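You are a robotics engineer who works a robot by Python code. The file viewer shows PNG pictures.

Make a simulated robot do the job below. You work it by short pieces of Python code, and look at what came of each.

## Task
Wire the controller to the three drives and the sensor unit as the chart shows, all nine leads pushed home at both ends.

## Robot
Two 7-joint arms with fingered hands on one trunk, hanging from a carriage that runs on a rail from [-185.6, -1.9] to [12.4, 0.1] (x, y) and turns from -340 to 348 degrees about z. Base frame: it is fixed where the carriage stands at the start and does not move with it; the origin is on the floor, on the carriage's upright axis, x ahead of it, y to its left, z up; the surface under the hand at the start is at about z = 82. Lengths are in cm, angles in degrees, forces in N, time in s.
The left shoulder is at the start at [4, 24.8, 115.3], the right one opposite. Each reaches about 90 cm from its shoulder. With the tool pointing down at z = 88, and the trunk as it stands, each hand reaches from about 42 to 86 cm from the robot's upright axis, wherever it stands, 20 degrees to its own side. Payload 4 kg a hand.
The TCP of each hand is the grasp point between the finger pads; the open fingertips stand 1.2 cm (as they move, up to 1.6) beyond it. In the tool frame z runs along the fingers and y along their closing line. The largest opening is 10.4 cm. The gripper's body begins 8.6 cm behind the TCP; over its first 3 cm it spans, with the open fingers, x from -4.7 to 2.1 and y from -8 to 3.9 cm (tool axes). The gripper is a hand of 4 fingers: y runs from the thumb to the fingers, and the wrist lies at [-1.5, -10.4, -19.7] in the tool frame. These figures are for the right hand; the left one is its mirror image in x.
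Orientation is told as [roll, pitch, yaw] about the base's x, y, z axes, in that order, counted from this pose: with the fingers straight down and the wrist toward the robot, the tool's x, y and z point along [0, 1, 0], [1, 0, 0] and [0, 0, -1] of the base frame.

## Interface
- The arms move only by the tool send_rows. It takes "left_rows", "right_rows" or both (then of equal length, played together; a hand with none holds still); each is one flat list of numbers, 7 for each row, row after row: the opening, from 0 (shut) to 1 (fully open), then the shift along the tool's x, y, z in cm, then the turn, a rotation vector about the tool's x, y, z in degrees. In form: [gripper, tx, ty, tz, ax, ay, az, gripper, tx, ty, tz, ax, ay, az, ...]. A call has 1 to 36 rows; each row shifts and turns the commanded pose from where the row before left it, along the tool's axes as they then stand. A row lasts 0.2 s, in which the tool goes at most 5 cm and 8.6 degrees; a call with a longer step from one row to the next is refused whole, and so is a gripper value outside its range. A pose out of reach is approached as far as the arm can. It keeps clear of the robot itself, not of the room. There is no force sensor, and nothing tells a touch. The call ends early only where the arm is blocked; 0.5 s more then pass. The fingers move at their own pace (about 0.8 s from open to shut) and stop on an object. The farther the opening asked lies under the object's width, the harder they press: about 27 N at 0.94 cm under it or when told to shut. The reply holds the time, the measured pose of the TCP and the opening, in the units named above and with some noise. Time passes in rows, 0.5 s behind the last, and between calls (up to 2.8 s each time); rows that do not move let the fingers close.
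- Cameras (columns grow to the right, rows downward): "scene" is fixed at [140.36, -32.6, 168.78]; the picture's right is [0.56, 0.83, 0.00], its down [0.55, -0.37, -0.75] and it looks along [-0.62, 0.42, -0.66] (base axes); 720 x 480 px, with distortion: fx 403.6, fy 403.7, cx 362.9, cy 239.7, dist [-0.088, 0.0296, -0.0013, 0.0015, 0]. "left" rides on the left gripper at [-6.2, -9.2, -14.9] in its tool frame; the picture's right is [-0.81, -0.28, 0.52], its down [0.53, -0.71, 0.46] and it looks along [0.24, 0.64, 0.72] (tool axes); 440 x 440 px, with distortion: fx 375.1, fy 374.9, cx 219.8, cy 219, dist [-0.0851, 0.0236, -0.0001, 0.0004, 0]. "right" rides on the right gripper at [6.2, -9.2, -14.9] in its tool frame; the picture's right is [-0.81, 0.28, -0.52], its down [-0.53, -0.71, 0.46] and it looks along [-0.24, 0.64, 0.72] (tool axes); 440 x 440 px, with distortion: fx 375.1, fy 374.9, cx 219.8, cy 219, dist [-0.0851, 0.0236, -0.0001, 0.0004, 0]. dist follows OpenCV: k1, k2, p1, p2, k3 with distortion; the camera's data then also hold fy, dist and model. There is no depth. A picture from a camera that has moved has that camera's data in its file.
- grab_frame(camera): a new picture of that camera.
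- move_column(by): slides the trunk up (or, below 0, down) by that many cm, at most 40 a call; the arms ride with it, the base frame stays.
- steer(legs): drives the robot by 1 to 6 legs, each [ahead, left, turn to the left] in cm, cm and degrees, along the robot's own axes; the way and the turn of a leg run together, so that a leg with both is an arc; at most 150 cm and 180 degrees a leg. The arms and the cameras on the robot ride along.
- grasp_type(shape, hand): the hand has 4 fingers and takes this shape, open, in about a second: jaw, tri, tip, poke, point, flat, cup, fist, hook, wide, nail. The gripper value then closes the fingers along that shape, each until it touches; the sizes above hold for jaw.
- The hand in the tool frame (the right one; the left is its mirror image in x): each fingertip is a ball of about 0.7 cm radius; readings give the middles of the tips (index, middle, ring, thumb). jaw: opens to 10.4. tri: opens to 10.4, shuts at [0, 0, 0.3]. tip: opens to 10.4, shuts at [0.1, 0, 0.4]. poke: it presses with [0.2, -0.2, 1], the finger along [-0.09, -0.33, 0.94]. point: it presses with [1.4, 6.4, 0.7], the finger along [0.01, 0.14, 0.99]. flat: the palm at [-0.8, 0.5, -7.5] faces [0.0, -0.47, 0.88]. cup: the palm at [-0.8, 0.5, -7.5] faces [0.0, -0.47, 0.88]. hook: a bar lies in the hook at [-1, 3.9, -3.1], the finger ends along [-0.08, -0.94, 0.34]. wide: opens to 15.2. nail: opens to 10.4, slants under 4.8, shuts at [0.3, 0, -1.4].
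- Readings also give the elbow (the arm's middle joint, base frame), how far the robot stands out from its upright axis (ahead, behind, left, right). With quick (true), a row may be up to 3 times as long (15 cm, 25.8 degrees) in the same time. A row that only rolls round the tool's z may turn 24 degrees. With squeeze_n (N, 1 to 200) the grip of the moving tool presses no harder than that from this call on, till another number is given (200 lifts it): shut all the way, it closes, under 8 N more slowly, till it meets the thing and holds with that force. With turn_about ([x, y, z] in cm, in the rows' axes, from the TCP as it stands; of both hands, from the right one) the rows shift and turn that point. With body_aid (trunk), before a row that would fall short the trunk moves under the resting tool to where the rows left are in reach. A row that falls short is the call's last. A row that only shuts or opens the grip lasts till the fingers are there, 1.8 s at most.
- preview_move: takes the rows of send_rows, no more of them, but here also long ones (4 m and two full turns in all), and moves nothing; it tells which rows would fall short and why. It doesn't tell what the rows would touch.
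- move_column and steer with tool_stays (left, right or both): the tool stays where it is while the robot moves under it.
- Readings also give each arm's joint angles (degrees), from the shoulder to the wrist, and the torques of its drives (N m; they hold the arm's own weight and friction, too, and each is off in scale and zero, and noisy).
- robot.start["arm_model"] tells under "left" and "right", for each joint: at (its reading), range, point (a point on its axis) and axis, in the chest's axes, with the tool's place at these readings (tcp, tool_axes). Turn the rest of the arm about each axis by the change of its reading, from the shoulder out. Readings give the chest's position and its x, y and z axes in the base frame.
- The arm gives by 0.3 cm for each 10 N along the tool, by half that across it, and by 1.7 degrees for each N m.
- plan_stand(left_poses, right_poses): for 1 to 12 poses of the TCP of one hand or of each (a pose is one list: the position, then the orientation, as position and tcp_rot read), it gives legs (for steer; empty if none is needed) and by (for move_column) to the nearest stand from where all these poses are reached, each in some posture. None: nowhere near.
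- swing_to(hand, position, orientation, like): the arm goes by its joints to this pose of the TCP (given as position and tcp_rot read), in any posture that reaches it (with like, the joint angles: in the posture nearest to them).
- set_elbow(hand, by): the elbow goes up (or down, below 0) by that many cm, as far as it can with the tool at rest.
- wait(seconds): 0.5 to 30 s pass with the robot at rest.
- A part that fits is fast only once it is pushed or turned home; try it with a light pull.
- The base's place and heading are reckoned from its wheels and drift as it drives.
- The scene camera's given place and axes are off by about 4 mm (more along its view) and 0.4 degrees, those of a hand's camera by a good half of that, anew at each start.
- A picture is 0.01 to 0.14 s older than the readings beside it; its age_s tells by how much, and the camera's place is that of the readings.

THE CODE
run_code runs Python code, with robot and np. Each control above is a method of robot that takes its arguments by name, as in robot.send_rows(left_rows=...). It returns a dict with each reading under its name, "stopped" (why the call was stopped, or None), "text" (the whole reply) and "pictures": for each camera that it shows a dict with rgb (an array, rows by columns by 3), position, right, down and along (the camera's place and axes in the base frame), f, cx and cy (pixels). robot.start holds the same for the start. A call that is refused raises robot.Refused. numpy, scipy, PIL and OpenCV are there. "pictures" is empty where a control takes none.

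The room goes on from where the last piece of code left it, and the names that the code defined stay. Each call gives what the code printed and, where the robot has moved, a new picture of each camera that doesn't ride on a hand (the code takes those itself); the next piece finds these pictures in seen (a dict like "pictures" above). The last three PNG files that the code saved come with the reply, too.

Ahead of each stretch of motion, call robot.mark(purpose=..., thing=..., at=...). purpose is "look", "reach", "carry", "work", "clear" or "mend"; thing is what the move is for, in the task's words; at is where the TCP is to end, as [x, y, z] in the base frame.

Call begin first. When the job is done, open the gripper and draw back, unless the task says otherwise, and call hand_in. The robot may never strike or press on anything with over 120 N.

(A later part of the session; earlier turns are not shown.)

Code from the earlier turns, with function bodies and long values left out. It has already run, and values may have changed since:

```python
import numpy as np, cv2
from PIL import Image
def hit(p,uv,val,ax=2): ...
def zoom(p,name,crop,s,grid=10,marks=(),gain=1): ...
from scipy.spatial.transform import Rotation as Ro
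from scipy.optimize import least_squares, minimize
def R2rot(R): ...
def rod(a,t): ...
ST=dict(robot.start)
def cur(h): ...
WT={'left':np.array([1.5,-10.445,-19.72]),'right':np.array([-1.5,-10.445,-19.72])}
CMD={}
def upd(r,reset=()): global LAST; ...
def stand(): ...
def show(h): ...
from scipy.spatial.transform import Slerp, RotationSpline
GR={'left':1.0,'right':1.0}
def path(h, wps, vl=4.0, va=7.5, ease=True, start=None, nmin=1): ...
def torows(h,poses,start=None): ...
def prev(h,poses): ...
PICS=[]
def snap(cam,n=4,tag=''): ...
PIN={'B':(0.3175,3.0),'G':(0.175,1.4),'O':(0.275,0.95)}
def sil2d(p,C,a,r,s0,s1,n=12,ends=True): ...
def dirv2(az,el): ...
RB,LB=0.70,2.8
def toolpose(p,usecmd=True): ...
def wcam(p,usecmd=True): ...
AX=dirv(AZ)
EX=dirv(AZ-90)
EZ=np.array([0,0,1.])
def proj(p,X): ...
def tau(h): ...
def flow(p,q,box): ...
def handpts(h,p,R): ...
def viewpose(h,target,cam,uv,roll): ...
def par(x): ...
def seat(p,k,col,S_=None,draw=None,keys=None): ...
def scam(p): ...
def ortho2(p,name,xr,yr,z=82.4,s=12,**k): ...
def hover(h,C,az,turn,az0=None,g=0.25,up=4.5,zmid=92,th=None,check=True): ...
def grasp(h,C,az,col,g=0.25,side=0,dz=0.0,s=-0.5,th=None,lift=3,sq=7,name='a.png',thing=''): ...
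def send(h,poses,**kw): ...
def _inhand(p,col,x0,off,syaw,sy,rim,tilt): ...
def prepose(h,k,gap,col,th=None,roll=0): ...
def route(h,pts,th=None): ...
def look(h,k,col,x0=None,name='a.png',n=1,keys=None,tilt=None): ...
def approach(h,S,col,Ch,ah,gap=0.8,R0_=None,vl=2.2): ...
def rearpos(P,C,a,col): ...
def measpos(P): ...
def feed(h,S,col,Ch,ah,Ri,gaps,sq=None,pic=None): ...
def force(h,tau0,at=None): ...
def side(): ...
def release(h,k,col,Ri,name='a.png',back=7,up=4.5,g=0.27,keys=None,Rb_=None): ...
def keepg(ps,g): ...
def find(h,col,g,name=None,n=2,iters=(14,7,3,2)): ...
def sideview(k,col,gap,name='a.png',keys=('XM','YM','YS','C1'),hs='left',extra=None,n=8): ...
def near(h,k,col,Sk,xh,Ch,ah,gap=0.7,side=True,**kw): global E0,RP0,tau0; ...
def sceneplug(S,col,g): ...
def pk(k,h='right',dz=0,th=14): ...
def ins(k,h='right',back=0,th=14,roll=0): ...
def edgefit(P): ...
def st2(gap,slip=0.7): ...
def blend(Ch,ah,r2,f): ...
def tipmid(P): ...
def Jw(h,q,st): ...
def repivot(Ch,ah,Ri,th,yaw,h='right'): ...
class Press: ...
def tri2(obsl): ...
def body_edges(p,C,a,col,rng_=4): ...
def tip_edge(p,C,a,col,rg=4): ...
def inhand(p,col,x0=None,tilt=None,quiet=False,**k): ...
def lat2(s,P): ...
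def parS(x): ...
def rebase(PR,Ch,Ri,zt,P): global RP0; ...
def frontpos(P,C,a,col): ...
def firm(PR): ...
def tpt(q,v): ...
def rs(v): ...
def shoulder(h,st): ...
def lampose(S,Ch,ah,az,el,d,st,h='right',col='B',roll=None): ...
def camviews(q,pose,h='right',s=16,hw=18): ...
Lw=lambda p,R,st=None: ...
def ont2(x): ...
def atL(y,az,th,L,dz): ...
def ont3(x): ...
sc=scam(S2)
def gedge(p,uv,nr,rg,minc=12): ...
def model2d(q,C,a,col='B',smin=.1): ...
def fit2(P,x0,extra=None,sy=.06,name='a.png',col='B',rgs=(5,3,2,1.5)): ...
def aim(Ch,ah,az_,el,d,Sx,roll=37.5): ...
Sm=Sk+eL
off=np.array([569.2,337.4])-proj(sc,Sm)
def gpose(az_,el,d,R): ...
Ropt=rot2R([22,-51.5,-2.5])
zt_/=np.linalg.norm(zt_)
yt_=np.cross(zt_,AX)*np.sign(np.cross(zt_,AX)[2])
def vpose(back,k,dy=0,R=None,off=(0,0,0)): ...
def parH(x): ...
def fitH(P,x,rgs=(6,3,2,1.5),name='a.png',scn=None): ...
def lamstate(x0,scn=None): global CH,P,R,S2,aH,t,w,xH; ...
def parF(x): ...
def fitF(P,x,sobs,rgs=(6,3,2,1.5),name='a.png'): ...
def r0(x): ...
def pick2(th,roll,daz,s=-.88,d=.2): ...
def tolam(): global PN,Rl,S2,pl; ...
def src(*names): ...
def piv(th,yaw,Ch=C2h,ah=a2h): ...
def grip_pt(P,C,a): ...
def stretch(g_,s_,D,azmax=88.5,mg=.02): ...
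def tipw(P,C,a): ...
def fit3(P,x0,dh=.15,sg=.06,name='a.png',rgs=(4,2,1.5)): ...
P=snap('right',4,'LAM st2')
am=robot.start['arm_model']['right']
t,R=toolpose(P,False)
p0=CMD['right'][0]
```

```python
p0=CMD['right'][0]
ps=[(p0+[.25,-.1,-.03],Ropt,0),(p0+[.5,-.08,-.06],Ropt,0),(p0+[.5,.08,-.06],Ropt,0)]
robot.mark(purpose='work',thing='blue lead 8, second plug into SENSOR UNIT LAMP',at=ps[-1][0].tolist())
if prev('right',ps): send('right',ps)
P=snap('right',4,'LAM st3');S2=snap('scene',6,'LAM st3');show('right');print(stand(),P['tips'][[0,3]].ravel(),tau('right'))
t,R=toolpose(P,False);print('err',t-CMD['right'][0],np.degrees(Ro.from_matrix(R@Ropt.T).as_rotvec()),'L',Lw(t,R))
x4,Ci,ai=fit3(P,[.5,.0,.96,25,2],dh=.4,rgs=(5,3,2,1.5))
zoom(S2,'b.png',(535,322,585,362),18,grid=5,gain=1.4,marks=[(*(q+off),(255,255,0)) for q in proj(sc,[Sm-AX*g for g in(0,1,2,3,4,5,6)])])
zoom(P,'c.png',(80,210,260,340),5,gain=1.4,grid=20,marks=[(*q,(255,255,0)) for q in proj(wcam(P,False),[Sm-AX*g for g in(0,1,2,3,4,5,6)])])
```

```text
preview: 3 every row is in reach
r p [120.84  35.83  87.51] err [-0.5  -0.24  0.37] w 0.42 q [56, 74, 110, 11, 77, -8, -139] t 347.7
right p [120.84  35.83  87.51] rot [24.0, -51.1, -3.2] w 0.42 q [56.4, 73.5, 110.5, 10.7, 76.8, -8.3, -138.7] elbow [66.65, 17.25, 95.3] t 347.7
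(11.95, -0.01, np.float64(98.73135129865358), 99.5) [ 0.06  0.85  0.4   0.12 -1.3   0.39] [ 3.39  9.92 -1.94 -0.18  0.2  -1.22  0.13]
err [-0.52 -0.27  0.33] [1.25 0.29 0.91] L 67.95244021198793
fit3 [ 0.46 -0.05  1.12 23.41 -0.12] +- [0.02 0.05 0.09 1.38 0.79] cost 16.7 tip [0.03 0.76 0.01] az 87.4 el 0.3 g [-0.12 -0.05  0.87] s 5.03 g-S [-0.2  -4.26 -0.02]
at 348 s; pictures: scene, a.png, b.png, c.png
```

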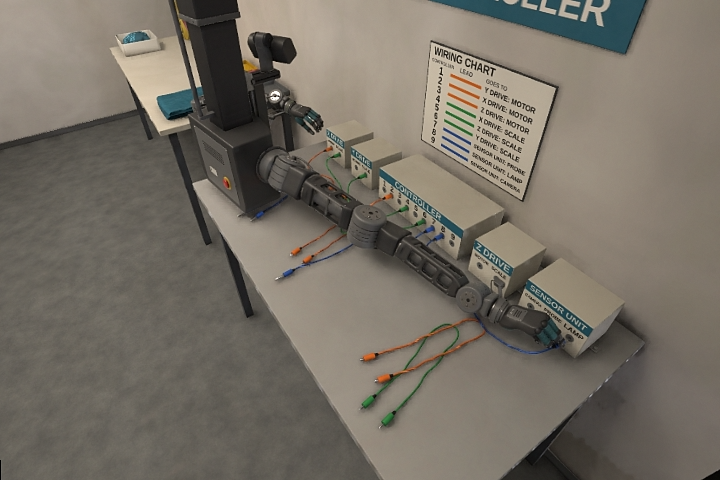

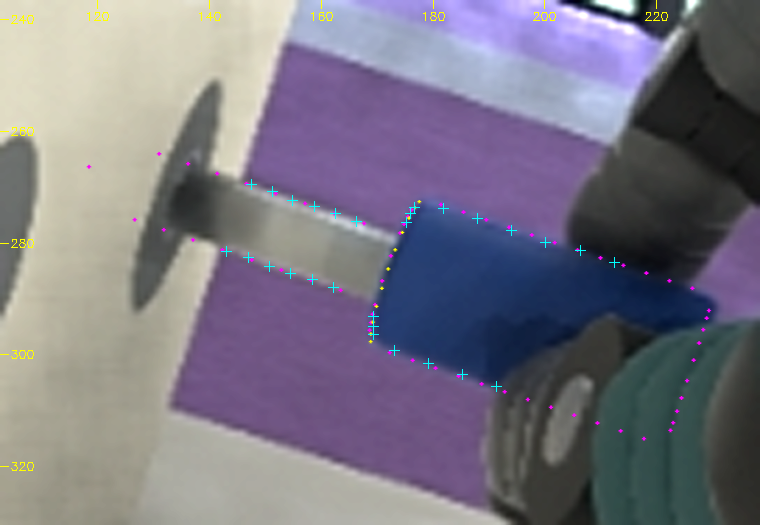

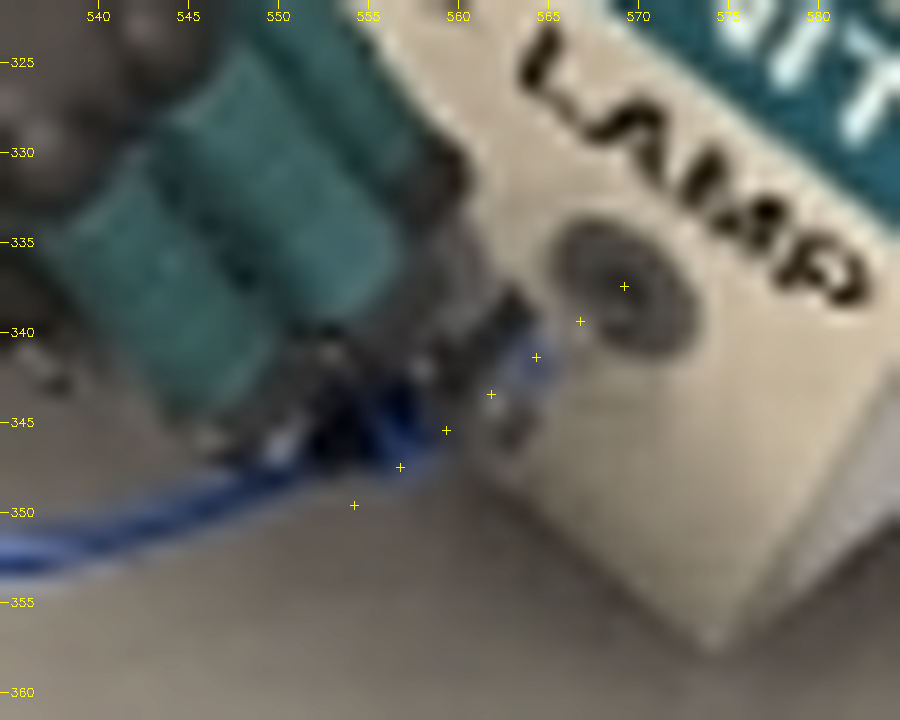

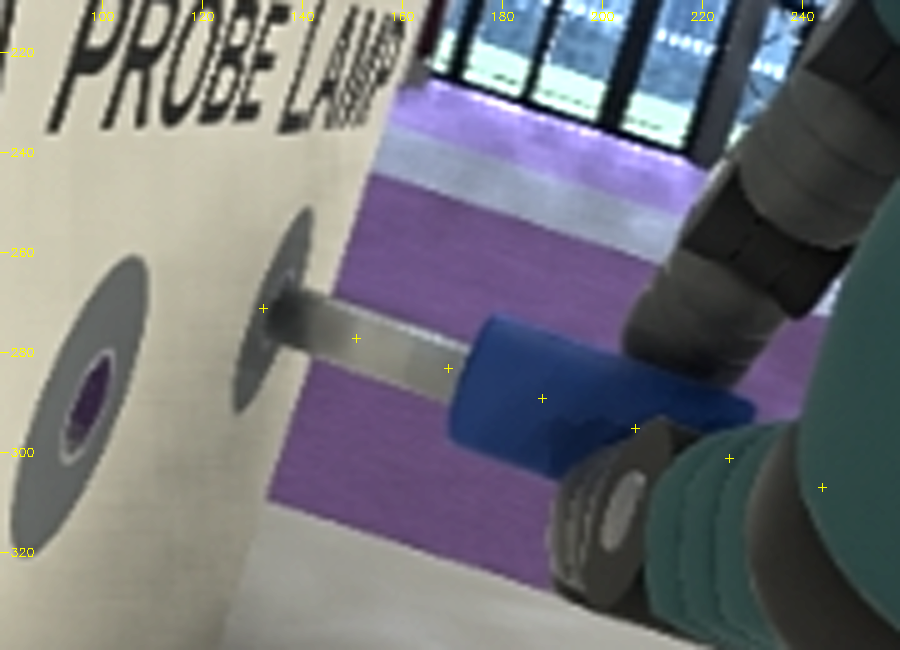

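```python
p0=CMD['right'][0]
ps=[(p0+[-.13,.32,0],Ropt,0),(p0+[-.25,.62,.05],Ropt,0)]
robot.mark(purpose='work',thing='blue lead 8, second plug into SENSOR UNIT LAMP',at=ps[-1][0].tolist())
if prev('right',ps): send('right',ps)
def lamlook(tag='LAM'):
    global P,S2,t,R
    P=snap('right',4,tag);S2=snap('scene',6,tag);show('right');print(stand(),P['tips'][[0,3]].ravel(),tau('right'))
    t,R=toolpose(P,False);print('err',t-CMD['right'][0],np.degrees(Ro.from_matrix(R@CMD['right'][1].T).as_rotvec()),'L',Lw(t,R))
    print('tips (zt,yt,ax)',(t+P['tips'][[0,3]]@R.T-Sm)@np.c_[zt_,yt_,AX])
    zoom(S2,'b.png',(535,322,585,362),18,grid=5,gain=1.4,marks=[(*(q+off),(255,255,0)) for q in proj(sc,[Sm-AX*g for g in(0,1,2,3,4,5,6)])])
    zoom(P,'c.png',(100,220,260,330),6,gain=1.4,grid=10,marks=[(*q,(255,255,0)) for q in proj(wcam(P,False),[Sm-AX*g for g in(0,1,2,3,4,5,6)])])
lamlook('LAM st4')
```

```text
preview: 2 every row is in reach
r p [120.67  36.74  87.47] err [-0.42  0.05  0.28] w 0.41 q [58, 73, 112, 11, 78, -9, -143] t 348.6
right p [120.67  36.74  87.47] rot [24.1, -51.1, -3.1] w 0.41 q [57.8, 73.0, 112.2, 10.6, 77.9, -8.6, -143.0] elbow [66.5, 17.58, 95.35] t 348.6
(12.02, 0.21, np.float64(98.7548749255984), 99.82) [ 0.16  0.41  0.32  0.23 -0.79  0.14] [ 3.13 10.3  -2.15  1.15  0.21 -0.74  0.04]
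err [-0.52 -0.02  0.27] [1.31 0.28 1.07] L 67.89569268452652
tips (zt,yt,ax) [[-0.97  0.15 -3.34]
 [-1.18 -1.04 -3.29]]
at 349 s; pictures: scene, b.png, c.png
```

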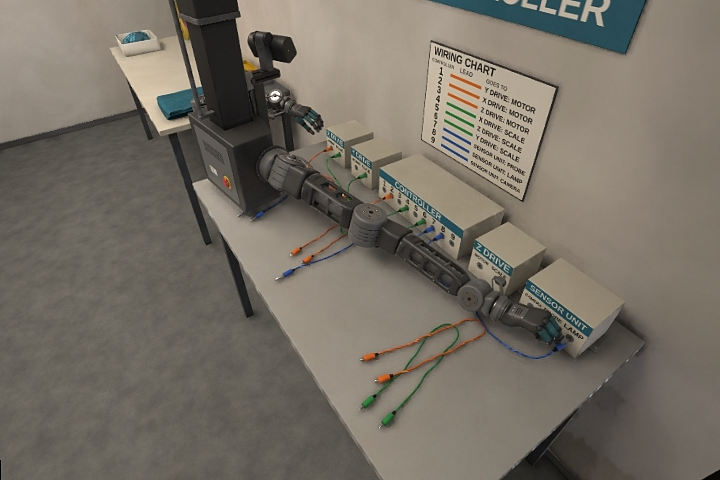

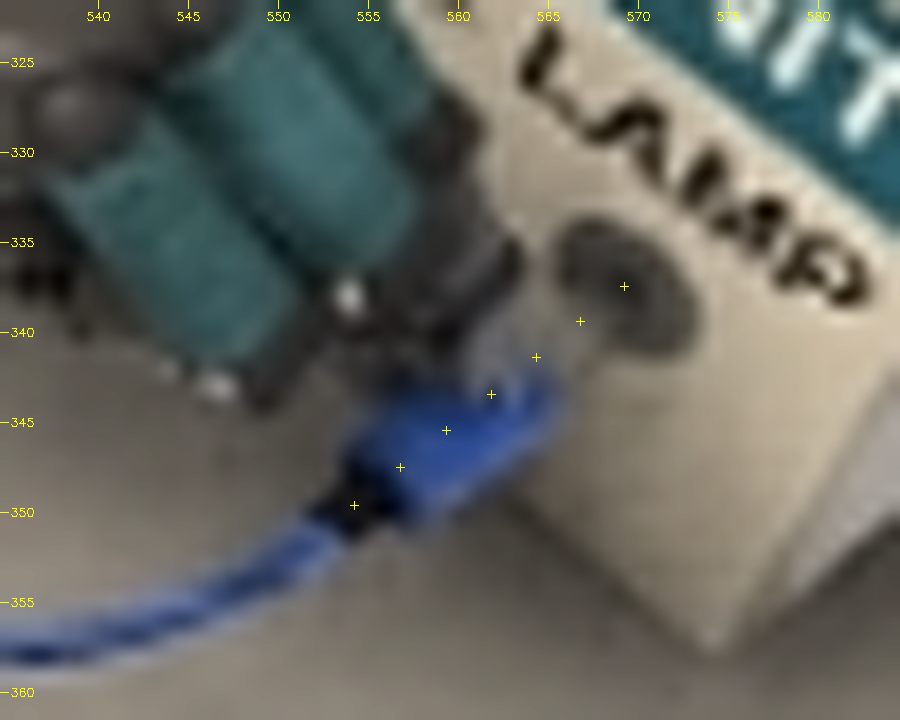

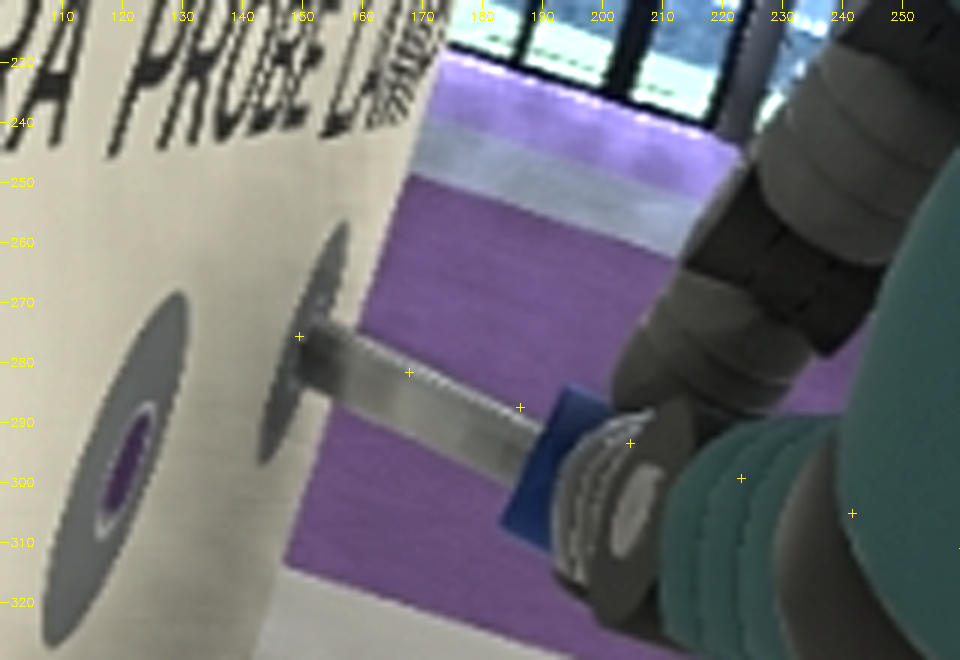

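```python
for uv,z in [((553,351),86.2),((547,355),85.3),((540,357.3),84.2),((530,357),83),((520,354),82.3),((505,345),82.2),((485,325),82.2)]:
    print(uv,hit(sc,np.array(uv)-off,z) if True else '')
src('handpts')
PT=np.array([1.4,6.3,0.05])
def pointR(azv,elv,roll):
    v=dirv2(azv,elv);vt=PT-WT['right'];vt=vt/np.linalg.norm(vt)
    R0=Ro.align_vectors([v,[0,0,1]],[vt,[0,1,0]],weights=[1e5,1])[0].as_matrix();return rod(v,np.radians(roll))@R0
HP=np.array([[-1,3.4,-2,.9],[-2.8,3.4,-2.3,.9],[-1,.8,-2.6,.9],[-2.8,.8,-3,.9],[0,-1,-2.5,1.],[2,-2,-5,1.3],[-3.7,-1,-9,1.2],[-3.5,-4,-12,1.5],[6.2,-9.2,-14.9,1.2],[-1.5,-10.4,-19.7,4.5]])
Tend=Sm+np.array([-.95,-2.3,0])
for roll in (0,30,50,70,90):
  for azv,elv in ((40,-16),(46,-16),(44,-22)):
    R_=pointR(azv,elv,roll);p=Tend-R_@PT;f=R_@[.01,.14,.99];W=(HP[:,:3]-PT)@R_.T
    print(roll,azv,elv,'L %.1f'%Lw(p,R_),'f',f,'ang %.0f'%np.degrees(np.arccos(f@AX)),'load tool',R_.T@AX,'minz %.1f maxy %.1f'%((W[:,2]-HP[:,3]).min(),(W[:,1]+HP[:,3]).max()),np.round(R2rot(R_)))
zoom(S2,'a.png',(420,220,640,400),5,grid=20,gain=1.3)
```

```text
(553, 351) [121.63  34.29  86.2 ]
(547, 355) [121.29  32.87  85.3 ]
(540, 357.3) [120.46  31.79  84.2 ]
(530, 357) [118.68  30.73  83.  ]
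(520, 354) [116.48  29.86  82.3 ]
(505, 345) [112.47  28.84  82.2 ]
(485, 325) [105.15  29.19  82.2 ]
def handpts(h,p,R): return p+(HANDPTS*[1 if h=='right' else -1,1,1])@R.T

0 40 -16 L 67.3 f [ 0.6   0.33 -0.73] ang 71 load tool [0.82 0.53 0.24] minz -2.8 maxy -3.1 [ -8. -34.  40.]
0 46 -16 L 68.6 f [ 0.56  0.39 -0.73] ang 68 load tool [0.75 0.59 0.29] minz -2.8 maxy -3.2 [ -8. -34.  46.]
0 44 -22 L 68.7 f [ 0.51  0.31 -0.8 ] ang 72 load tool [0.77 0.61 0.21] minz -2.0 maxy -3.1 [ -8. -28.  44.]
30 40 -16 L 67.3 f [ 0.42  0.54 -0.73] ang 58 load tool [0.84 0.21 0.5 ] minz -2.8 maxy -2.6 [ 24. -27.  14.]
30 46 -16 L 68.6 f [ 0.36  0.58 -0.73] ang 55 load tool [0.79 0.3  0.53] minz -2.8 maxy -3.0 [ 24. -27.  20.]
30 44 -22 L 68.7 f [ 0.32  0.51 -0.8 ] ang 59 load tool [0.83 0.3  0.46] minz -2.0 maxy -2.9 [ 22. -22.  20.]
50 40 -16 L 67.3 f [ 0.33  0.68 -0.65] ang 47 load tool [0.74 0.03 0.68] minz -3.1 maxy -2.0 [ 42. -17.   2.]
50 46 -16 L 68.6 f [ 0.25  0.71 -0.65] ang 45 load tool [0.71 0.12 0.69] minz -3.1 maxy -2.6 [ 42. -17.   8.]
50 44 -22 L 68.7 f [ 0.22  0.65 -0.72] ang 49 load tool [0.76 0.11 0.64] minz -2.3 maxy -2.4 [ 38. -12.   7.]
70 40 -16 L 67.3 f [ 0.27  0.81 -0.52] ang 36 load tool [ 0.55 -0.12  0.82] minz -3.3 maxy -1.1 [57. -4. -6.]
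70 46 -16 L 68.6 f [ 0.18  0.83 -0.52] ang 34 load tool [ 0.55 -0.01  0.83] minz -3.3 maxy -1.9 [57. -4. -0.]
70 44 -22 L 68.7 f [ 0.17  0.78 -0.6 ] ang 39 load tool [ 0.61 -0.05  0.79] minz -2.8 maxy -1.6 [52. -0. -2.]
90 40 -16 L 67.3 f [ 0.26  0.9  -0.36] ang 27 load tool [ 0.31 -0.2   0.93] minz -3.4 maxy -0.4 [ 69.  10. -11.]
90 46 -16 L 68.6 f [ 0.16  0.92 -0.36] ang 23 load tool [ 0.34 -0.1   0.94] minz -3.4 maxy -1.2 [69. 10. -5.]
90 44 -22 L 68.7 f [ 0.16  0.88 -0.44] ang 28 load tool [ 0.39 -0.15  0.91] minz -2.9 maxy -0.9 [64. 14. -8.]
at 349 s; pictures: a.png
```

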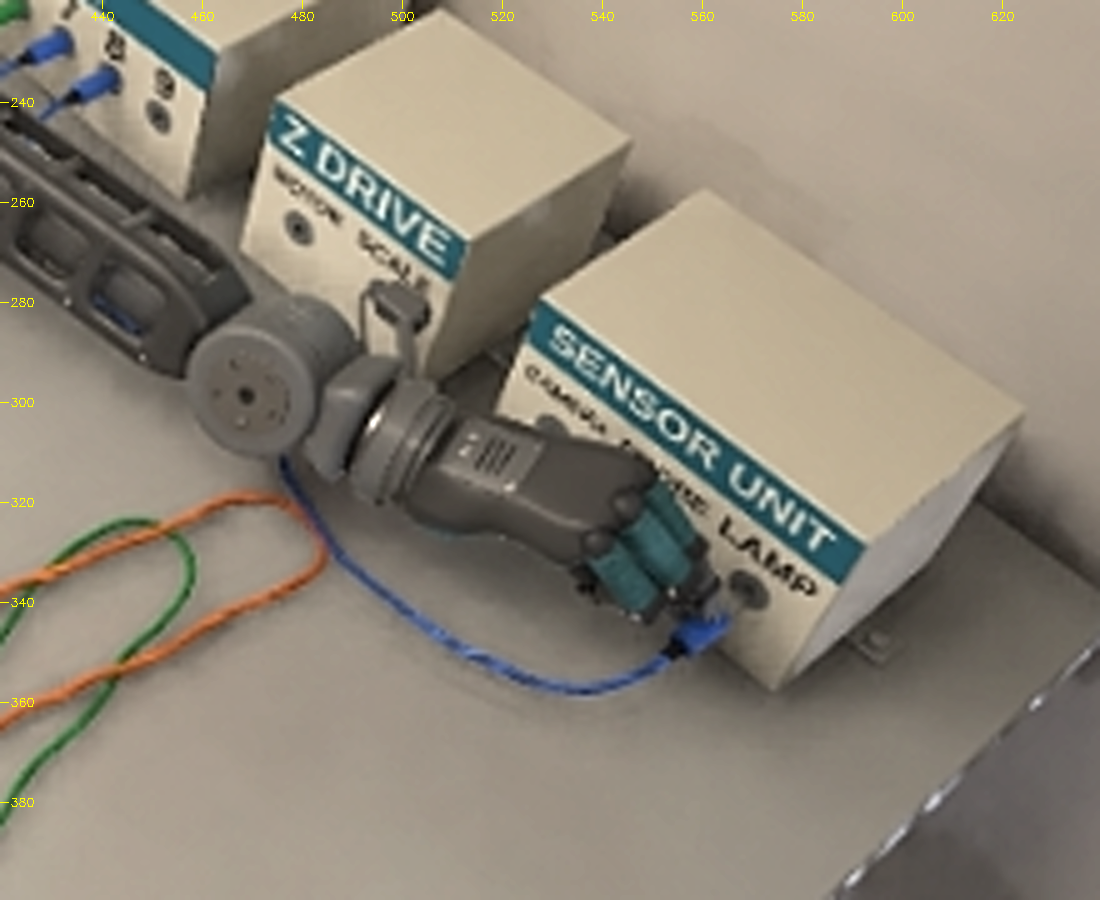

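```python
t,R=toolpose(P,False);CMD['right']=(t.copy(),R.copy())
Rp=pointR(38.5,-19,68);print(R2rot(Rp),'L end',Lw(Tend-Rp@PT,Rp),'f',Rp@[.01,.14,.99],'load',Rp.T@AX)
Tst=Sm+np.array([-2.6,-7.0,3.2]);pst=Tst-Rp@PT
sl=Slerp([0,1],Ro.from_matrix([R,Rp]))
ps=path('right',[(t-zt_*1.2,R,0),(t-zt_*2.8+[-.5,-.3,0],sl(.15).as_matrix(),0),(pst,Rp,0)],vl=2.2,va=8)
print(pst,[round(float(Lw(p,R_)),1) for p,R_,_ in ps]);print([np.round(p+R_@[6.2,-9.2,-14.9],0).tolist() for p,R_,_ in ps][::2])
chk=ps+[(Sm+[-.95,-5.6,-.5]-Rp@PT,Rp,0),(Tend-Rp@PT,Rp,0)]
if prev('right',chk):
    robot.mark(purpose='clear',thing='blue lead 8 at LAMP, to push it home with the index',at=pst.tolist())
    send('right',ps)
    P0=snap('right',1,'stage');S0=snap('scene',1,'stage')
    r=robot.grasp_type(shape='point',hand='right');upd(r,['right']) if False else None
    print(r['text'][:1500])
```

```text
[53.1  -3.58 -6.9 ] L end 67.22887733718657 f [ 0.27  0.77 -0.58] load [ 0.6  -0.13  0.79]
[112.77  33.15  88.64] [67.1, 65.4, 64.5, 63.9, 63.5, 63.4, 63.6, 64.2, 64.6]
[[101.0, 37.0, 91.0], [100.0, 35.0, 96.0], [99.0, 32.0, 99.0], [100.0, 29.0, 101.0], [102.0, 26.0, 102.0]]
preview: 11 every row is in reach
r p [112.89  33.16  88.49] err [ 0.12  0.01 -0.15] w 0.0 q [139, 66, 92, 46, -68, -41, -25] t 351.6
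time: 353.2
left_position: [-5.72, 39.38, 88.65]
left_tcp_rot: [20.6, -34.8, 6.0]
left_gripper_width: 4.09
left_shape: jaw
left_fingertips: [[-0.64, 2.83, 0.38], [1.12, 2.79, 0.38], [2.73, 2.78, -0.07], [0.08, -2.79, 0.31]]
left_joint angles: [41.7, 76.8, -41.2, 131.3, -48.4, 34.6, 112.5]
left_joint torques: [8.26, 5.66, 7.3, 0.99, 0.66, -0.71, -0.12]
left_elbow: [-45.06, 3.39, 94.07]
right_position: [112.89, 33.17, 88.52]
right_tcp_rot: [53.2, -4.0, -7.1]
right_gripper_width: 0.0
right_shape: point
right_fingertips: [[1.51, 6.7, -0.25], [-1.06, -0.81, -5.36], [-2.46, -1.1, -5.95], [1.83, 3.29, -2.71]]
right_joint angles: [139.3, 66.4, 92.1, 46.2, -67.7, -40.8, -25.6]
right_joint torques: [2.11, -17.81, -4.14, -7.17, 0.62, 0.04, -0.03]
right_elbow: [65.61, 19.11, 106.99]
trunk travel left (down, up): [-11.9, 64.4]
robot x, y, heading: [12.37, 0.35, 98.7]
stands out: [44.9, 9.4, 63.6, 112.2]
chest position: [12.18, 0.24, 99.56]
chest axes: [[-0.152, 0.9884, 0.0], [-0.9884, -0.152, 0.0], [0.0, 0.0, 1.0]]
at 353 s; pictures: scene
```

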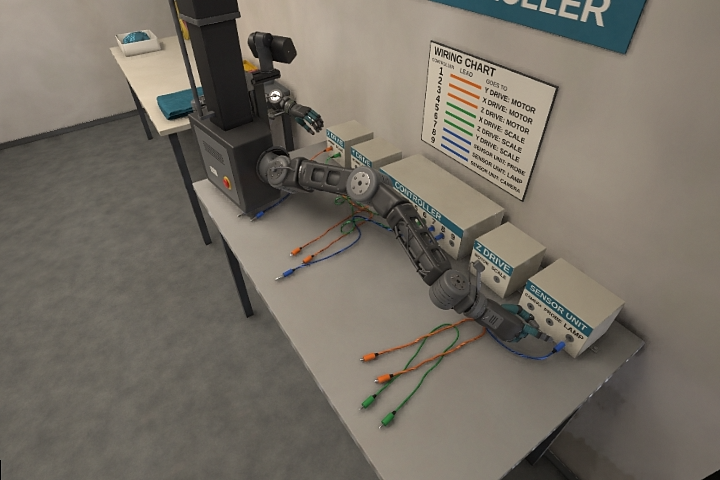

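```python
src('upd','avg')
ST.update({k:v for k,v in r.items() if k not in('pictures',)});GR['right']=1
P=snap('right',5,'point');S2=snap('scene',8,'point');show('right');t,R=toolpose(P,False);w=wcam(P,False);print(P['tips'],t-CMD['right'][0],cur('right')[0]-t)
tipc=t+R@P['tips'][0];print('tip-S',tipc-Sm)
zoom(P,'a.png',(0,0,440,440),2,gain=1.2,grid=40,marks=[(*q,(255,255,0)) for q in proj(w,[Sm-AX*g for g in(0,1,2,3,4,5,6)])]+list(proj(w,[tipc])))
zoom(S2,'b.png',(520,315,585,367),16,grid=5,gain=1.4,marks=[(*(q+off),(255,255,0)) for q in proj(sc,[Sm-AX*g for g in(0,1,2,3,4,5,6)])]+[proj(sc,tipc)+off])
```

```text
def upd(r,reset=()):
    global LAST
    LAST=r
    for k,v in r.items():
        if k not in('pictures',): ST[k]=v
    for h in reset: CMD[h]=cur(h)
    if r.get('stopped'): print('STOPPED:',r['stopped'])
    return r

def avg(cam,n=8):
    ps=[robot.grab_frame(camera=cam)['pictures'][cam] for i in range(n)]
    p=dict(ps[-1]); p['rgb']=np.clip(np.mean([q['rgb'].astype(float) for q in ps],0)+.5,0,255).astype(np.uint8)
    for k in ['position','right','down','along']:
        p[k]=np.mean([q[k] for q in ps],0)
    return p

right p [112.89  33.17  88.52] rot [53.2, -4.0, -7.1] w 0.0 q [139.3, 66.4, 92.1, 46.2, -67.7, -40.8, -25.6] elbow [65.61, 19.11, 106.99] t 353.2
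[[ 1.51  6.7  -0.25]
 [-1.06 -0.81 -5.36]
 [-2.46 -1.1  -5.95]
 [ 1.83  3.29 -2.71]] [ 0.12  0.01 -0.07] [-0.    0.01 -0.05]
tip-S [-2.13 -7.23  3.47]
at 353 s; pictures: a.png, b.png
```

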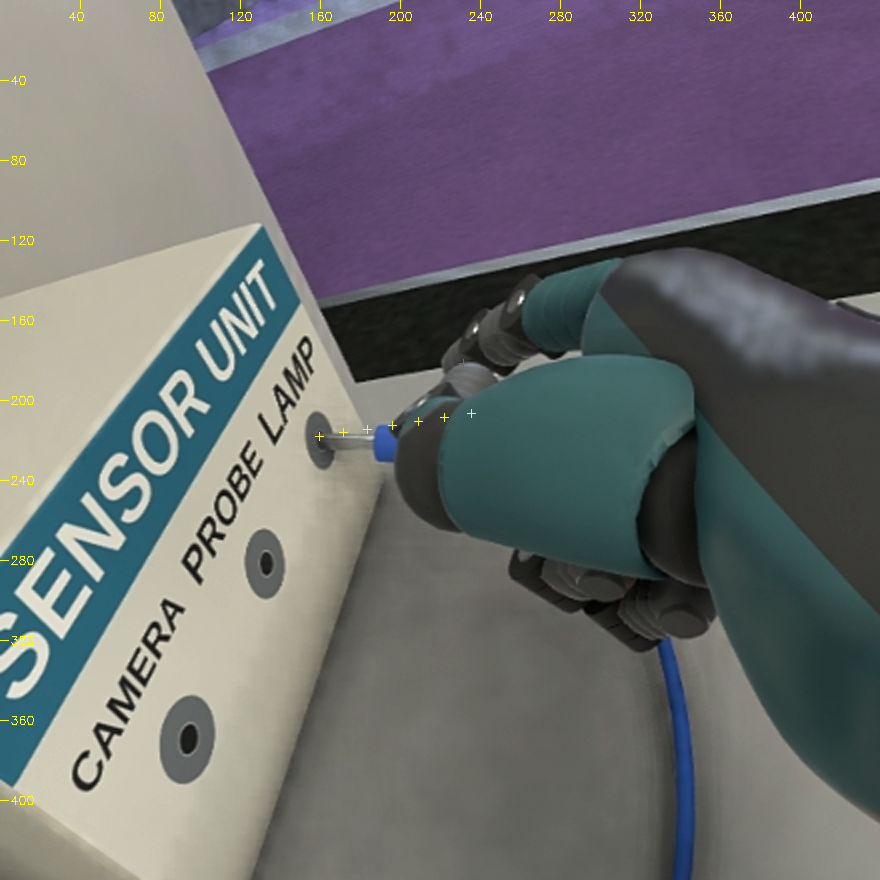

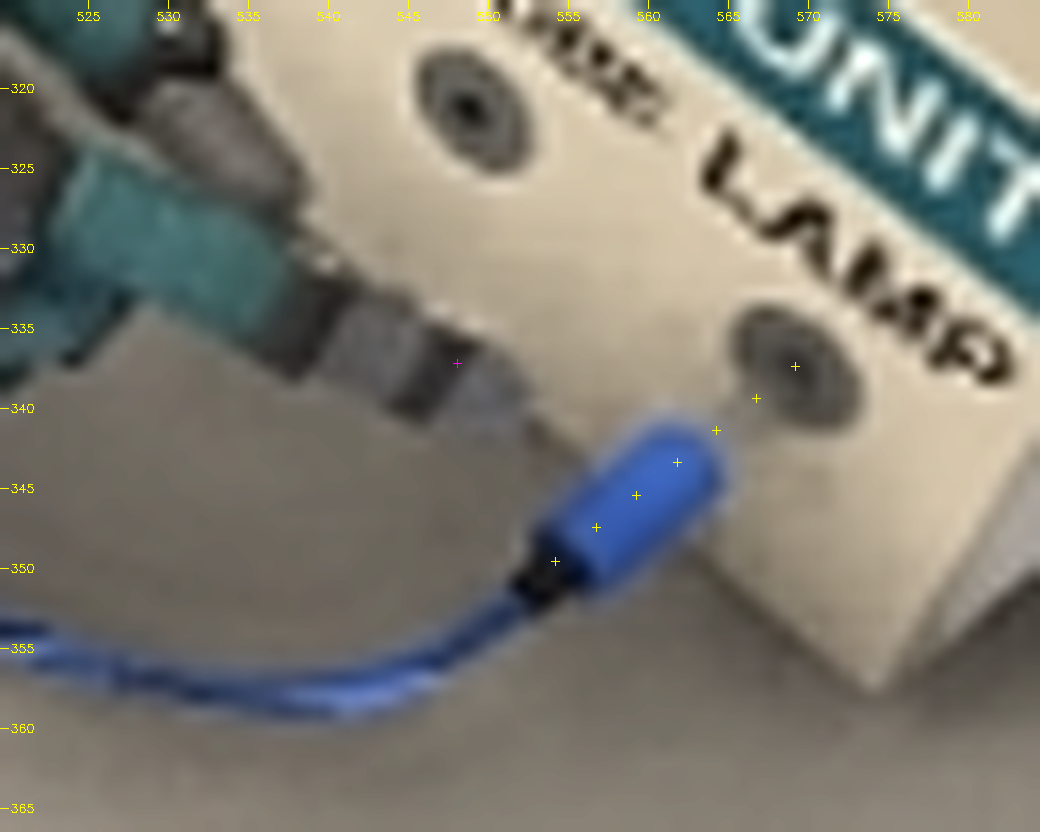

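```python
def scn(S2):
    q=dict(sc);q['rgb']=S2['rgb'];q['cx']=sc['cx']+off[0];q['cy']=sc['cy']+off[1];return q
def ringoff(P,w):
    # image offset of the LAMP ring against its projection
    u0=proj(w,Sm);th=np.radians(np.r_[np.arange(50,311,15)])[:,None];o=np.zeros(2);rr=1.1
    for it in range(3):
        X=Sm+rr*(np.cos(th)*EX+np.sin(th)*EZ);U=proj(w,X)+o;Tn=proj(w,Sm+rr*(np.cos(th+.01)*EX+np.sin(th+.01)*EZ))+o-U;N=np.c_[Tn[:,1],-Tn[:,0]];N/=np.linalg.norm(N,axis=1)[:,None];E=gedge(w,U,N,3)
        f=lambda x:np.nan_to_num(((E-proj(w,Sm+x[2]*(np.cos(th)*EX+np.sin(th)*EZ))-x[:2])*N).sum(1))
        x=least_squares(f,np.r_[o,rr],loss='soft_l1',f_scale=.3).x;o,rr=x[:2],x[2]
    return o,rr
def fit4(P,S2,x0,hand=True,s1=1.3,name='a.png'):
    w=wcam(P,False);o,rr=ringoff(P,w);w=dict(w);w['cx']+=o[0];w['cy']+=o[1];q=scn(S2);x=np.array(x0,float)
    def par(x): a=dirv2(x[1],x[2]);return Sm+AX*x[0]/2+(x[0]/2-4.4)*a,a
    def mod(x):
        C,a=par(x);U,N=model2d(w,C,a);u1,n1=sil2d(w,C,a,RB,s1-.5,s1,3,False);u2,n2=sil2d(w,C,a,PIN['B'][0],1.9,max(2.0,3.6-x[0]),5,False)
        us,ns=sil2d(q,C,a,RB,-1.1,1.2,7,False);uf,nf=model2d(q,C,a)
        return (np.vstack([u1,u2,U[28:34]]),np.vstack([n1,n2,N[28:34]])),(np.vstack([us,uf[28:34]]),np.vstack([ns,nf[28:34]]))
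    for rg in (4,2.5,1.5,1.5):
        (U,N),(Us,Ns)=mod(x);E=gedge(w,U,N,rg);Es=gedge(q,Us,Ns,min(rg,2))
        def res(x):
            (U,_),(Us,_)=mod(x);return np.r_[np.nan_to_num(((E-U)*N).sum(1))*hand,np.nan_to_num(((Es-Us)*Ns).sum(1))]/.3
        r=least_squares(res,x,loss='soft_l1');x=r.x
    C,a=par(x);print('fit4',x,'+-',np.sqrt(np.diag(np.linalg.pinv(r.jac.T@r.jac))),'cost %.1f'%(2*r.cost),'ring',o,rr,'rear-S',C-1.4*a-Sm)
    c=proj(w,C+2*a).astype(int);cs=proj(q,C).astype(int)
    A=zoom(w,None,(c[0]-35,c[1]-28,c[0]+35,c[1]+28),9,grid=10,gain=1.3,marks=list(mod(x)[0][0]));B=zoom(q,None,(cs[0]-18,cs[1]-14,cs[0]+18,cs[1]+14),18,grid=5,gain=1.3,marks=list(mod(x)[1][0]))
    if name: Image.fromarray(np.hstack([A,B])).save(name)
    return x,C,a
xP,CP,aP=fit4(P,S2,[.7,87,8])
```

```text
fit4 [ 0.7  89.48 10.94] +- [0.01 0.27 0.38] cost 48.3 ring [0.28 2.05] 1.0927448158244821 rear-S [-0.05 -5.   -1.03]
at 353 s; pictures: a.png
```

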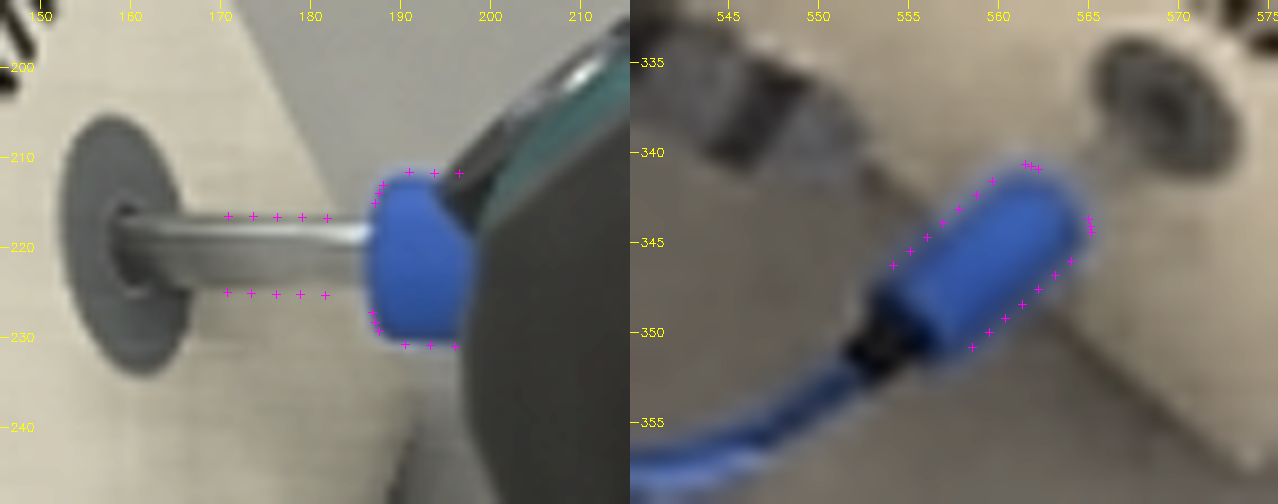

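```python
print([np.round(hit(w,np.array(u),82.2),1).tolist() for u in [(333,320),(338,360),(341,400)]])
PT=np.array([1.5,6.65,-.05])
HP=np.array([[-1,3.3,-2.2,.8],[-2.7,3.2,-2.7,.8],[-1,.5,-2.4,.8],[-2.6,.4,-3,.8],[-3.5,1,-7.5,1.2],[-3.7,-1,-9,1.2],[-3.5,-4,-12,1.5],[1.5,-.5,-3,1.3]])
for azv,elv,ro in ((38.5,-19,68),(37,-23,62),(36,-24,62)):
    R_=pointR(azv,elv,ro);W=(HP[:,:3]-PT)@R_.T
    print(np.round(R2rot(R_),1),'L %.2f'%Lw(Tend-R_@PT,R_),'f',R_@[.01,.14,.99],'load',R_.T@AX,'minz',np.round(W[:,2]-HP[:,3],1),'maxy %.1f'%(W[:,1]+HP[:,3]).max(),W[1])
Rp=pointR(37,-22.5,63);eP=np.array([.1,.02,-.1])
def ppose(d,R_=None): R_=Rp if R_ is None else R_;return Sm+np.array(d)-eP-R_@PT
p1=ppose([-1.75,-6.2,-1.2]);print(np.degrees(Ro.from_matrix(CMD['right'][1].T@Rp).magnitude()))
ps=path('right',[(ppose([-2.1,-6.7,.6]),Rp,1),(p1,Rp,1)],vl=1.8)
robot.mark(purpose='reach',thing='blue lead 8, plug at LAMP, to push it home',at=p1.tolist())
if prev('right',ps): send('right',ps)
def plook(tag,x0=None):
    global P,S2,t,R,w,xP,CP,aP,tipc
    P=snap('right',4,tag);S2=snap('scene',10,tag);show('right');t,R=toolpose(P,False);w=wcam(P,False);print(P['tips'][0],'err',t-CMD['right'][0],np.degrees(Ro.from_matrix(R@CMD['right'][1].T).as_rotvec()))
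    tipc=t+R@(P['tips'][0]+[0,-.05,.2]);print('tip-S',tipc-Sm,stand())
    q=scn(S2);v=q['position']-tipc;v/=np.linalg.norm(v);e1=np.cross(v,EZ);e1/=np.linalg.norm(e1);e2=np.cross(v,e1);th=np.radians(np.arange(0,360,45))[:,None]
    zoom(S2,'b.png',(535,328,577,361),24,grid=5,gain=1.5,marks=[(*u,(255,255,0)) for u in proj(q,[Sm-AX*g for g in(0,1,2,3,4,5,6)])]+list(proj(q,tipc+.62*(np.cos(th)*e1+np.sin(th)*e2))))
    zoom(P,'c.png',(130,140,290,260),6,gain=1.3,grid=20,marks=[(*u,(255,255,0)) for u in proj(w,[Sm-AX*g for g in(0,1,2,3,4,5,6)])]+[proj(w,tipc)])
plook('beside boot')
```

```text
[[115.4, 28.5, 82.2], [112.7, 28.3, 82.2], [110.5, 28.2, 82.2]]
[52.7 -3.2 -6.3] L 66.91 f [ 0.26  0.77 -0.58] load [ 0.61 -0.12  0.79] minz [-1.7 -2.7 -1.7 -2.6 -1.  -0.4  1.1  0.1] maxy -0.2 [-3.84 -4.26 -1.93]
[45.9 -4.2 -5.2] L 67.15 f [ 0.25  0.7  -0.67] load [ 0.7  -0.1   0.71] minz [-1.3 -2.2 -1.4 -2.1 -0.   0.7  2.4  0.2] maxy -0.2 [-3.78 -4.5  -1.42]
[45.2 -3.5 -6.1] L 67.14 f [ 0.26  0.69 -0.68] load [ 0.7  -0.12  0.7 ] minz [-1.3 -2.1 -1.3 -2.   0.2  0.9  2.7  0.3] maxy -0.0 [-3.87 -4.45 -1.32]
6.228017316119919
preview: 4 every row is in reach
r p [113.57  33.75  84.2 ] err [ 0.39  0.04 -0.04] w 0.0 q [131, 71, 100, 39, -75, -37, -22] t 354.5
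right p [113.57  33.75  84.2 ] rot [46.8, -4.1, -5.9] w 0.0 q [131.1, 70.9, 100.1, 39.0, -75.4, -37.1, -21.8] elbow [66.34, 18.72, 104.12] t 354.5
[1.29 6.18 0.03] err [ 0.3   0.07 -0.03] [-0.11 -0.18 -0.32]
tip-S [-2.04 -6.07 -1.49] (12.19, 0.25, np.float64(98.74267743577892), 99.56)
at 355 s; pictures: scene, b.png, c.png
```

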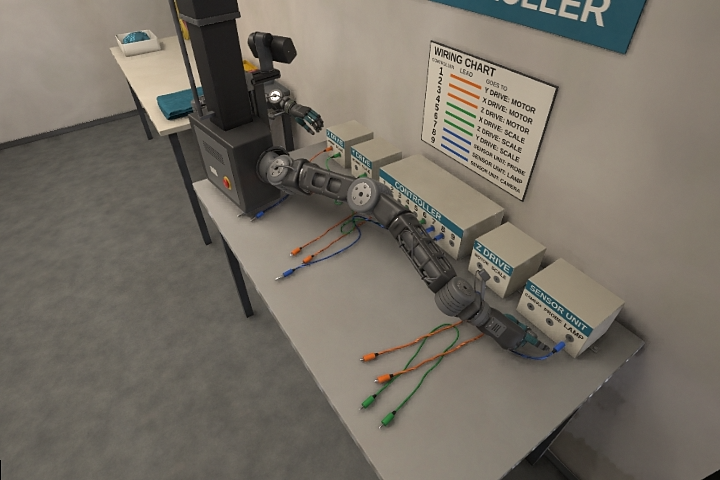

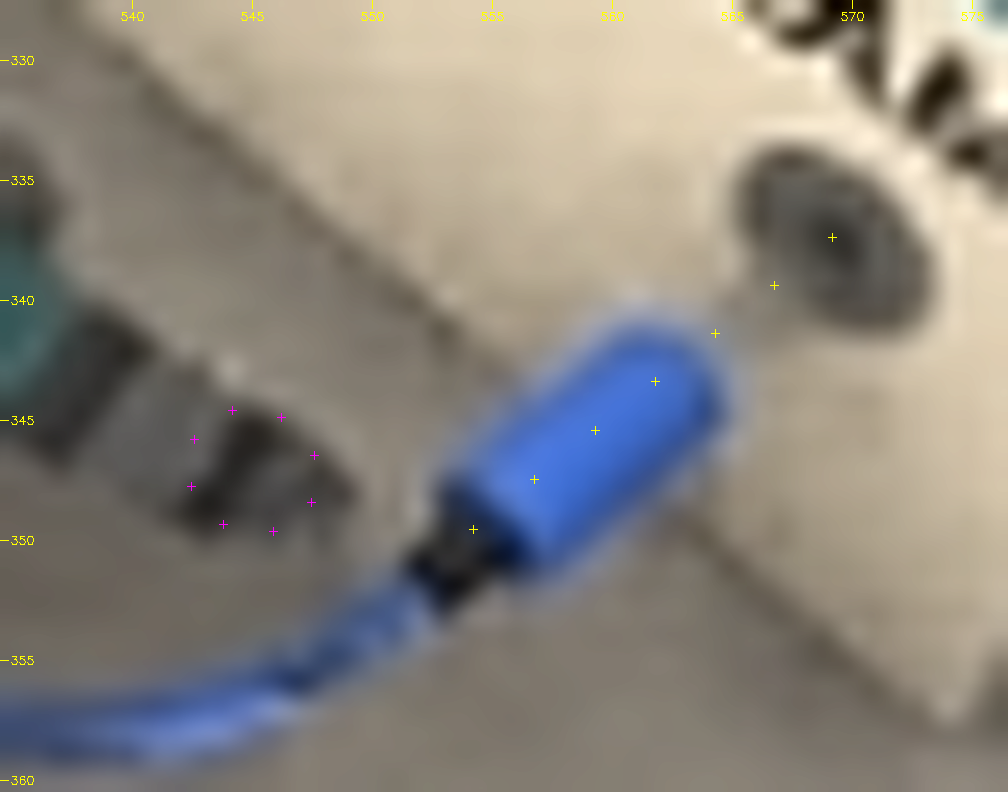

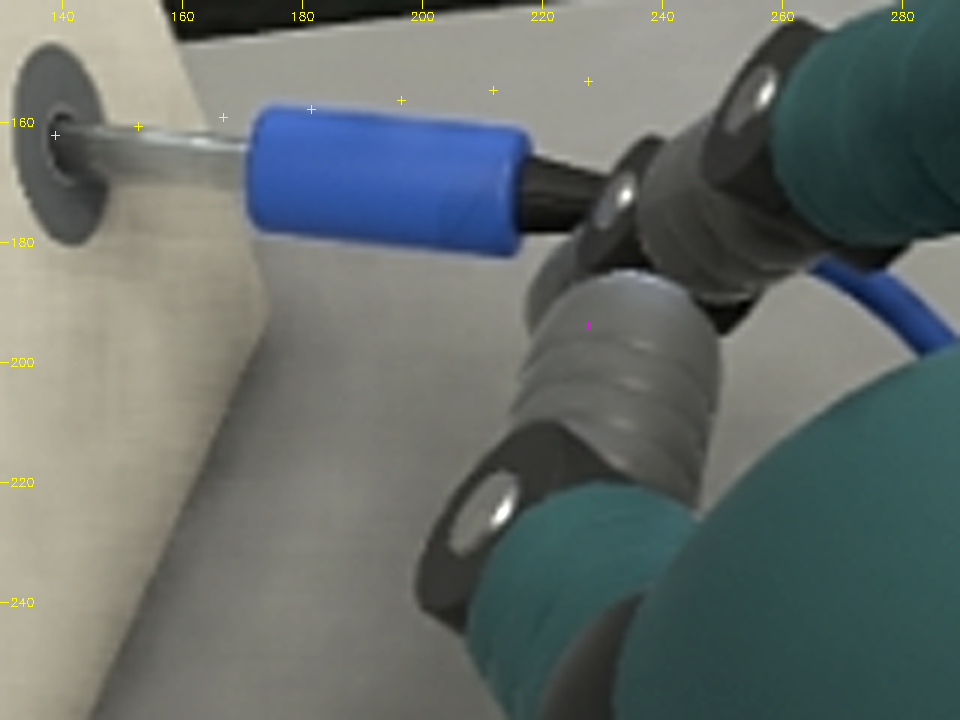

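```python
xP,CP,aP=fit4(P,S2,xP,s1=.3)
o,rr=ringoff(P,w);wo=dict(w);wo['cx']+=o[0];wo['cy']+=o[1];q=scn(S2)
def triw(uh,us):
    r=least_squares(lambda X:np.r_[(proj(wo,X)-uh)/.7,(proj(q,X)-us)/.4],tipc);return r.x-Sm,r.fun
print(triw([227.5,191],[546.3,347.7]),'kin',tipc-Sm,proj(wo,tipc))
print('rear',CP-1.4*aP-Sm,'boot end',CP-2.4*aP-Sm)
A=zoom(P,None,(205,150,255,205),14,gain=1.5,grid=5,marks=[proj(wo,tipc)])
B=zoom(S2,None,(536,338,558,357),40,gain=2.0,grid=2,marks=[proj(q,tipc)])
Image.fromarray(np.hstack([A[:760],B[:760]])).save('c.png')
```

```text
fit4 [ 0.72 89.32 11.08] +- [0.01 0.27 0.25] cost 60.5 ring [1.38 1.73] 1.0951865786397952 rear-S [-0.07 -4.98 -1.05]
(array([-1.73, -5.96, -1.39]), array([ 0.22,  0.13,  0.45, -0.39])) kin [-2.04 -6.07 -1.49] [228.95 195.49]
rear [-0.07 -4.98 -1.05] boot end [-0.08 -5.96 -1.24]
at 355 s; pictures: a.png, c.png
```

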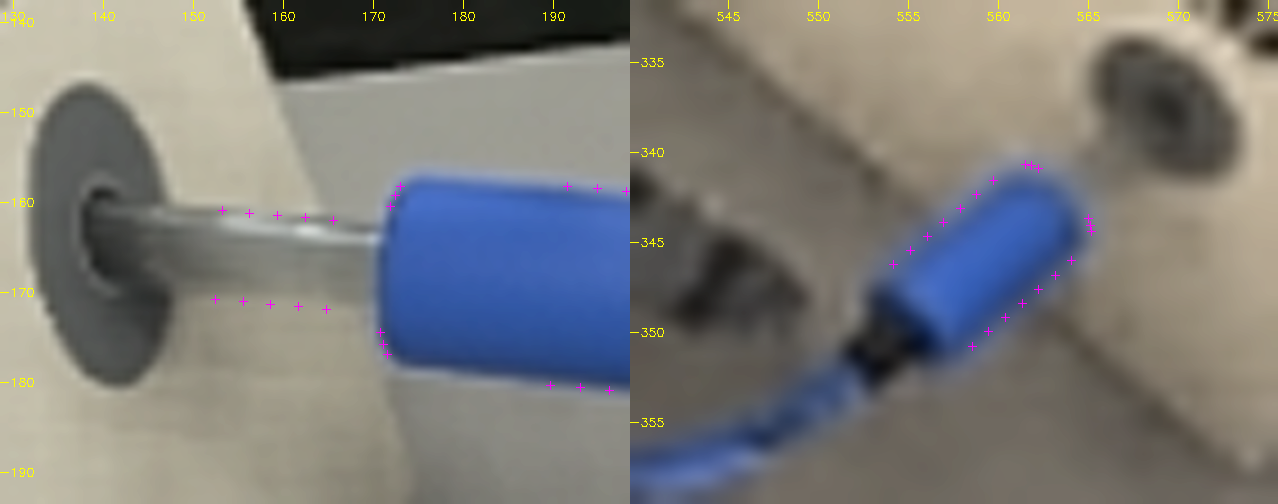

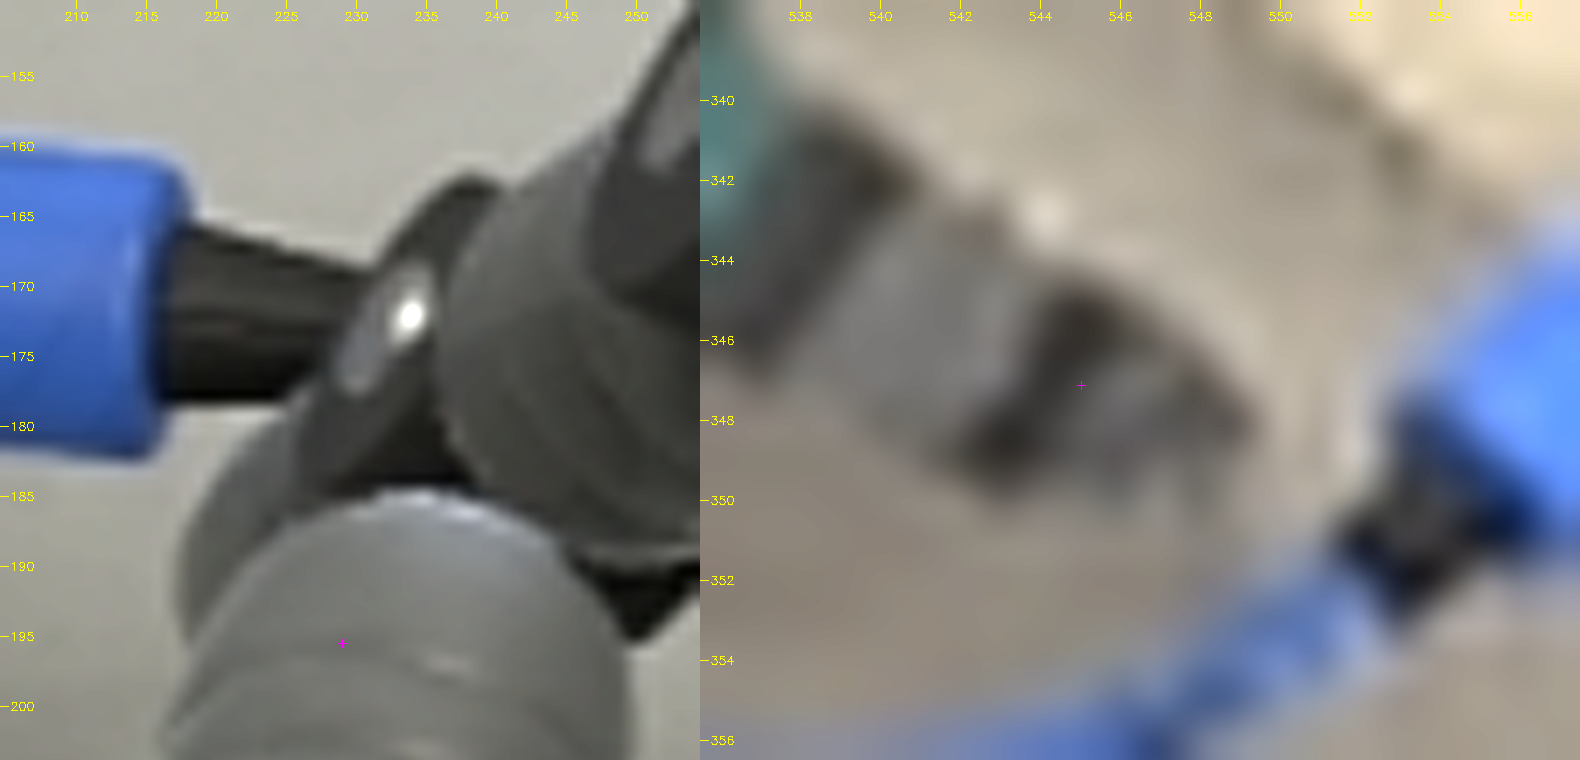

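```python
def pmove(*ds,g=1):
    p=CMD['right'][0];R_=CMD['right'][1];return send('right',[(p+np.array(d),R_,g) for d in ds])
pmove([.55,0,.15],[.9,.1,.22])
plook('at boot');xP,CP,aP=fit4(P,S2,xP,s1=.3);tau0=tau('right');print(tau0)
```

```text
r p [114.31  33.77  84.42] err [ 0.23 -0.04 -0.04] w 9.58 q [129, 74, 101, 32, -78, -37, -16] t 355.3
right p [114.31  33.77  84.42] rot [46.8, -4.1, -5.9] w 9.58 q [128.6, 74.1, 101.1, 32.5, -78.5, -37.1, -16.4] elbow [67.01, 17.75, 102.62] t 355.3
[1.29 6.18 0.03] err [ 0.08 -0.07 -0.01] [-0.09 -0.2  -0.2 ]
tip-S [-1.36 -6.1  -1.25] (12.17, 0.24, np.float64(98.74267743577892), 99.56)
fit4 [ 0.69 90.01  9.31] +- [0.01 0.25 0.23] cost 42.5 ring [-0.15  2.86] 1.1057975660707318 rear-S [-0.   -5.04 -0.88]
[  2.1  -15.66  -2.95  -6.53   0.65   0.34  -0.05]
at 355 s; pictures: scene, b.png, c.png, a.png
```

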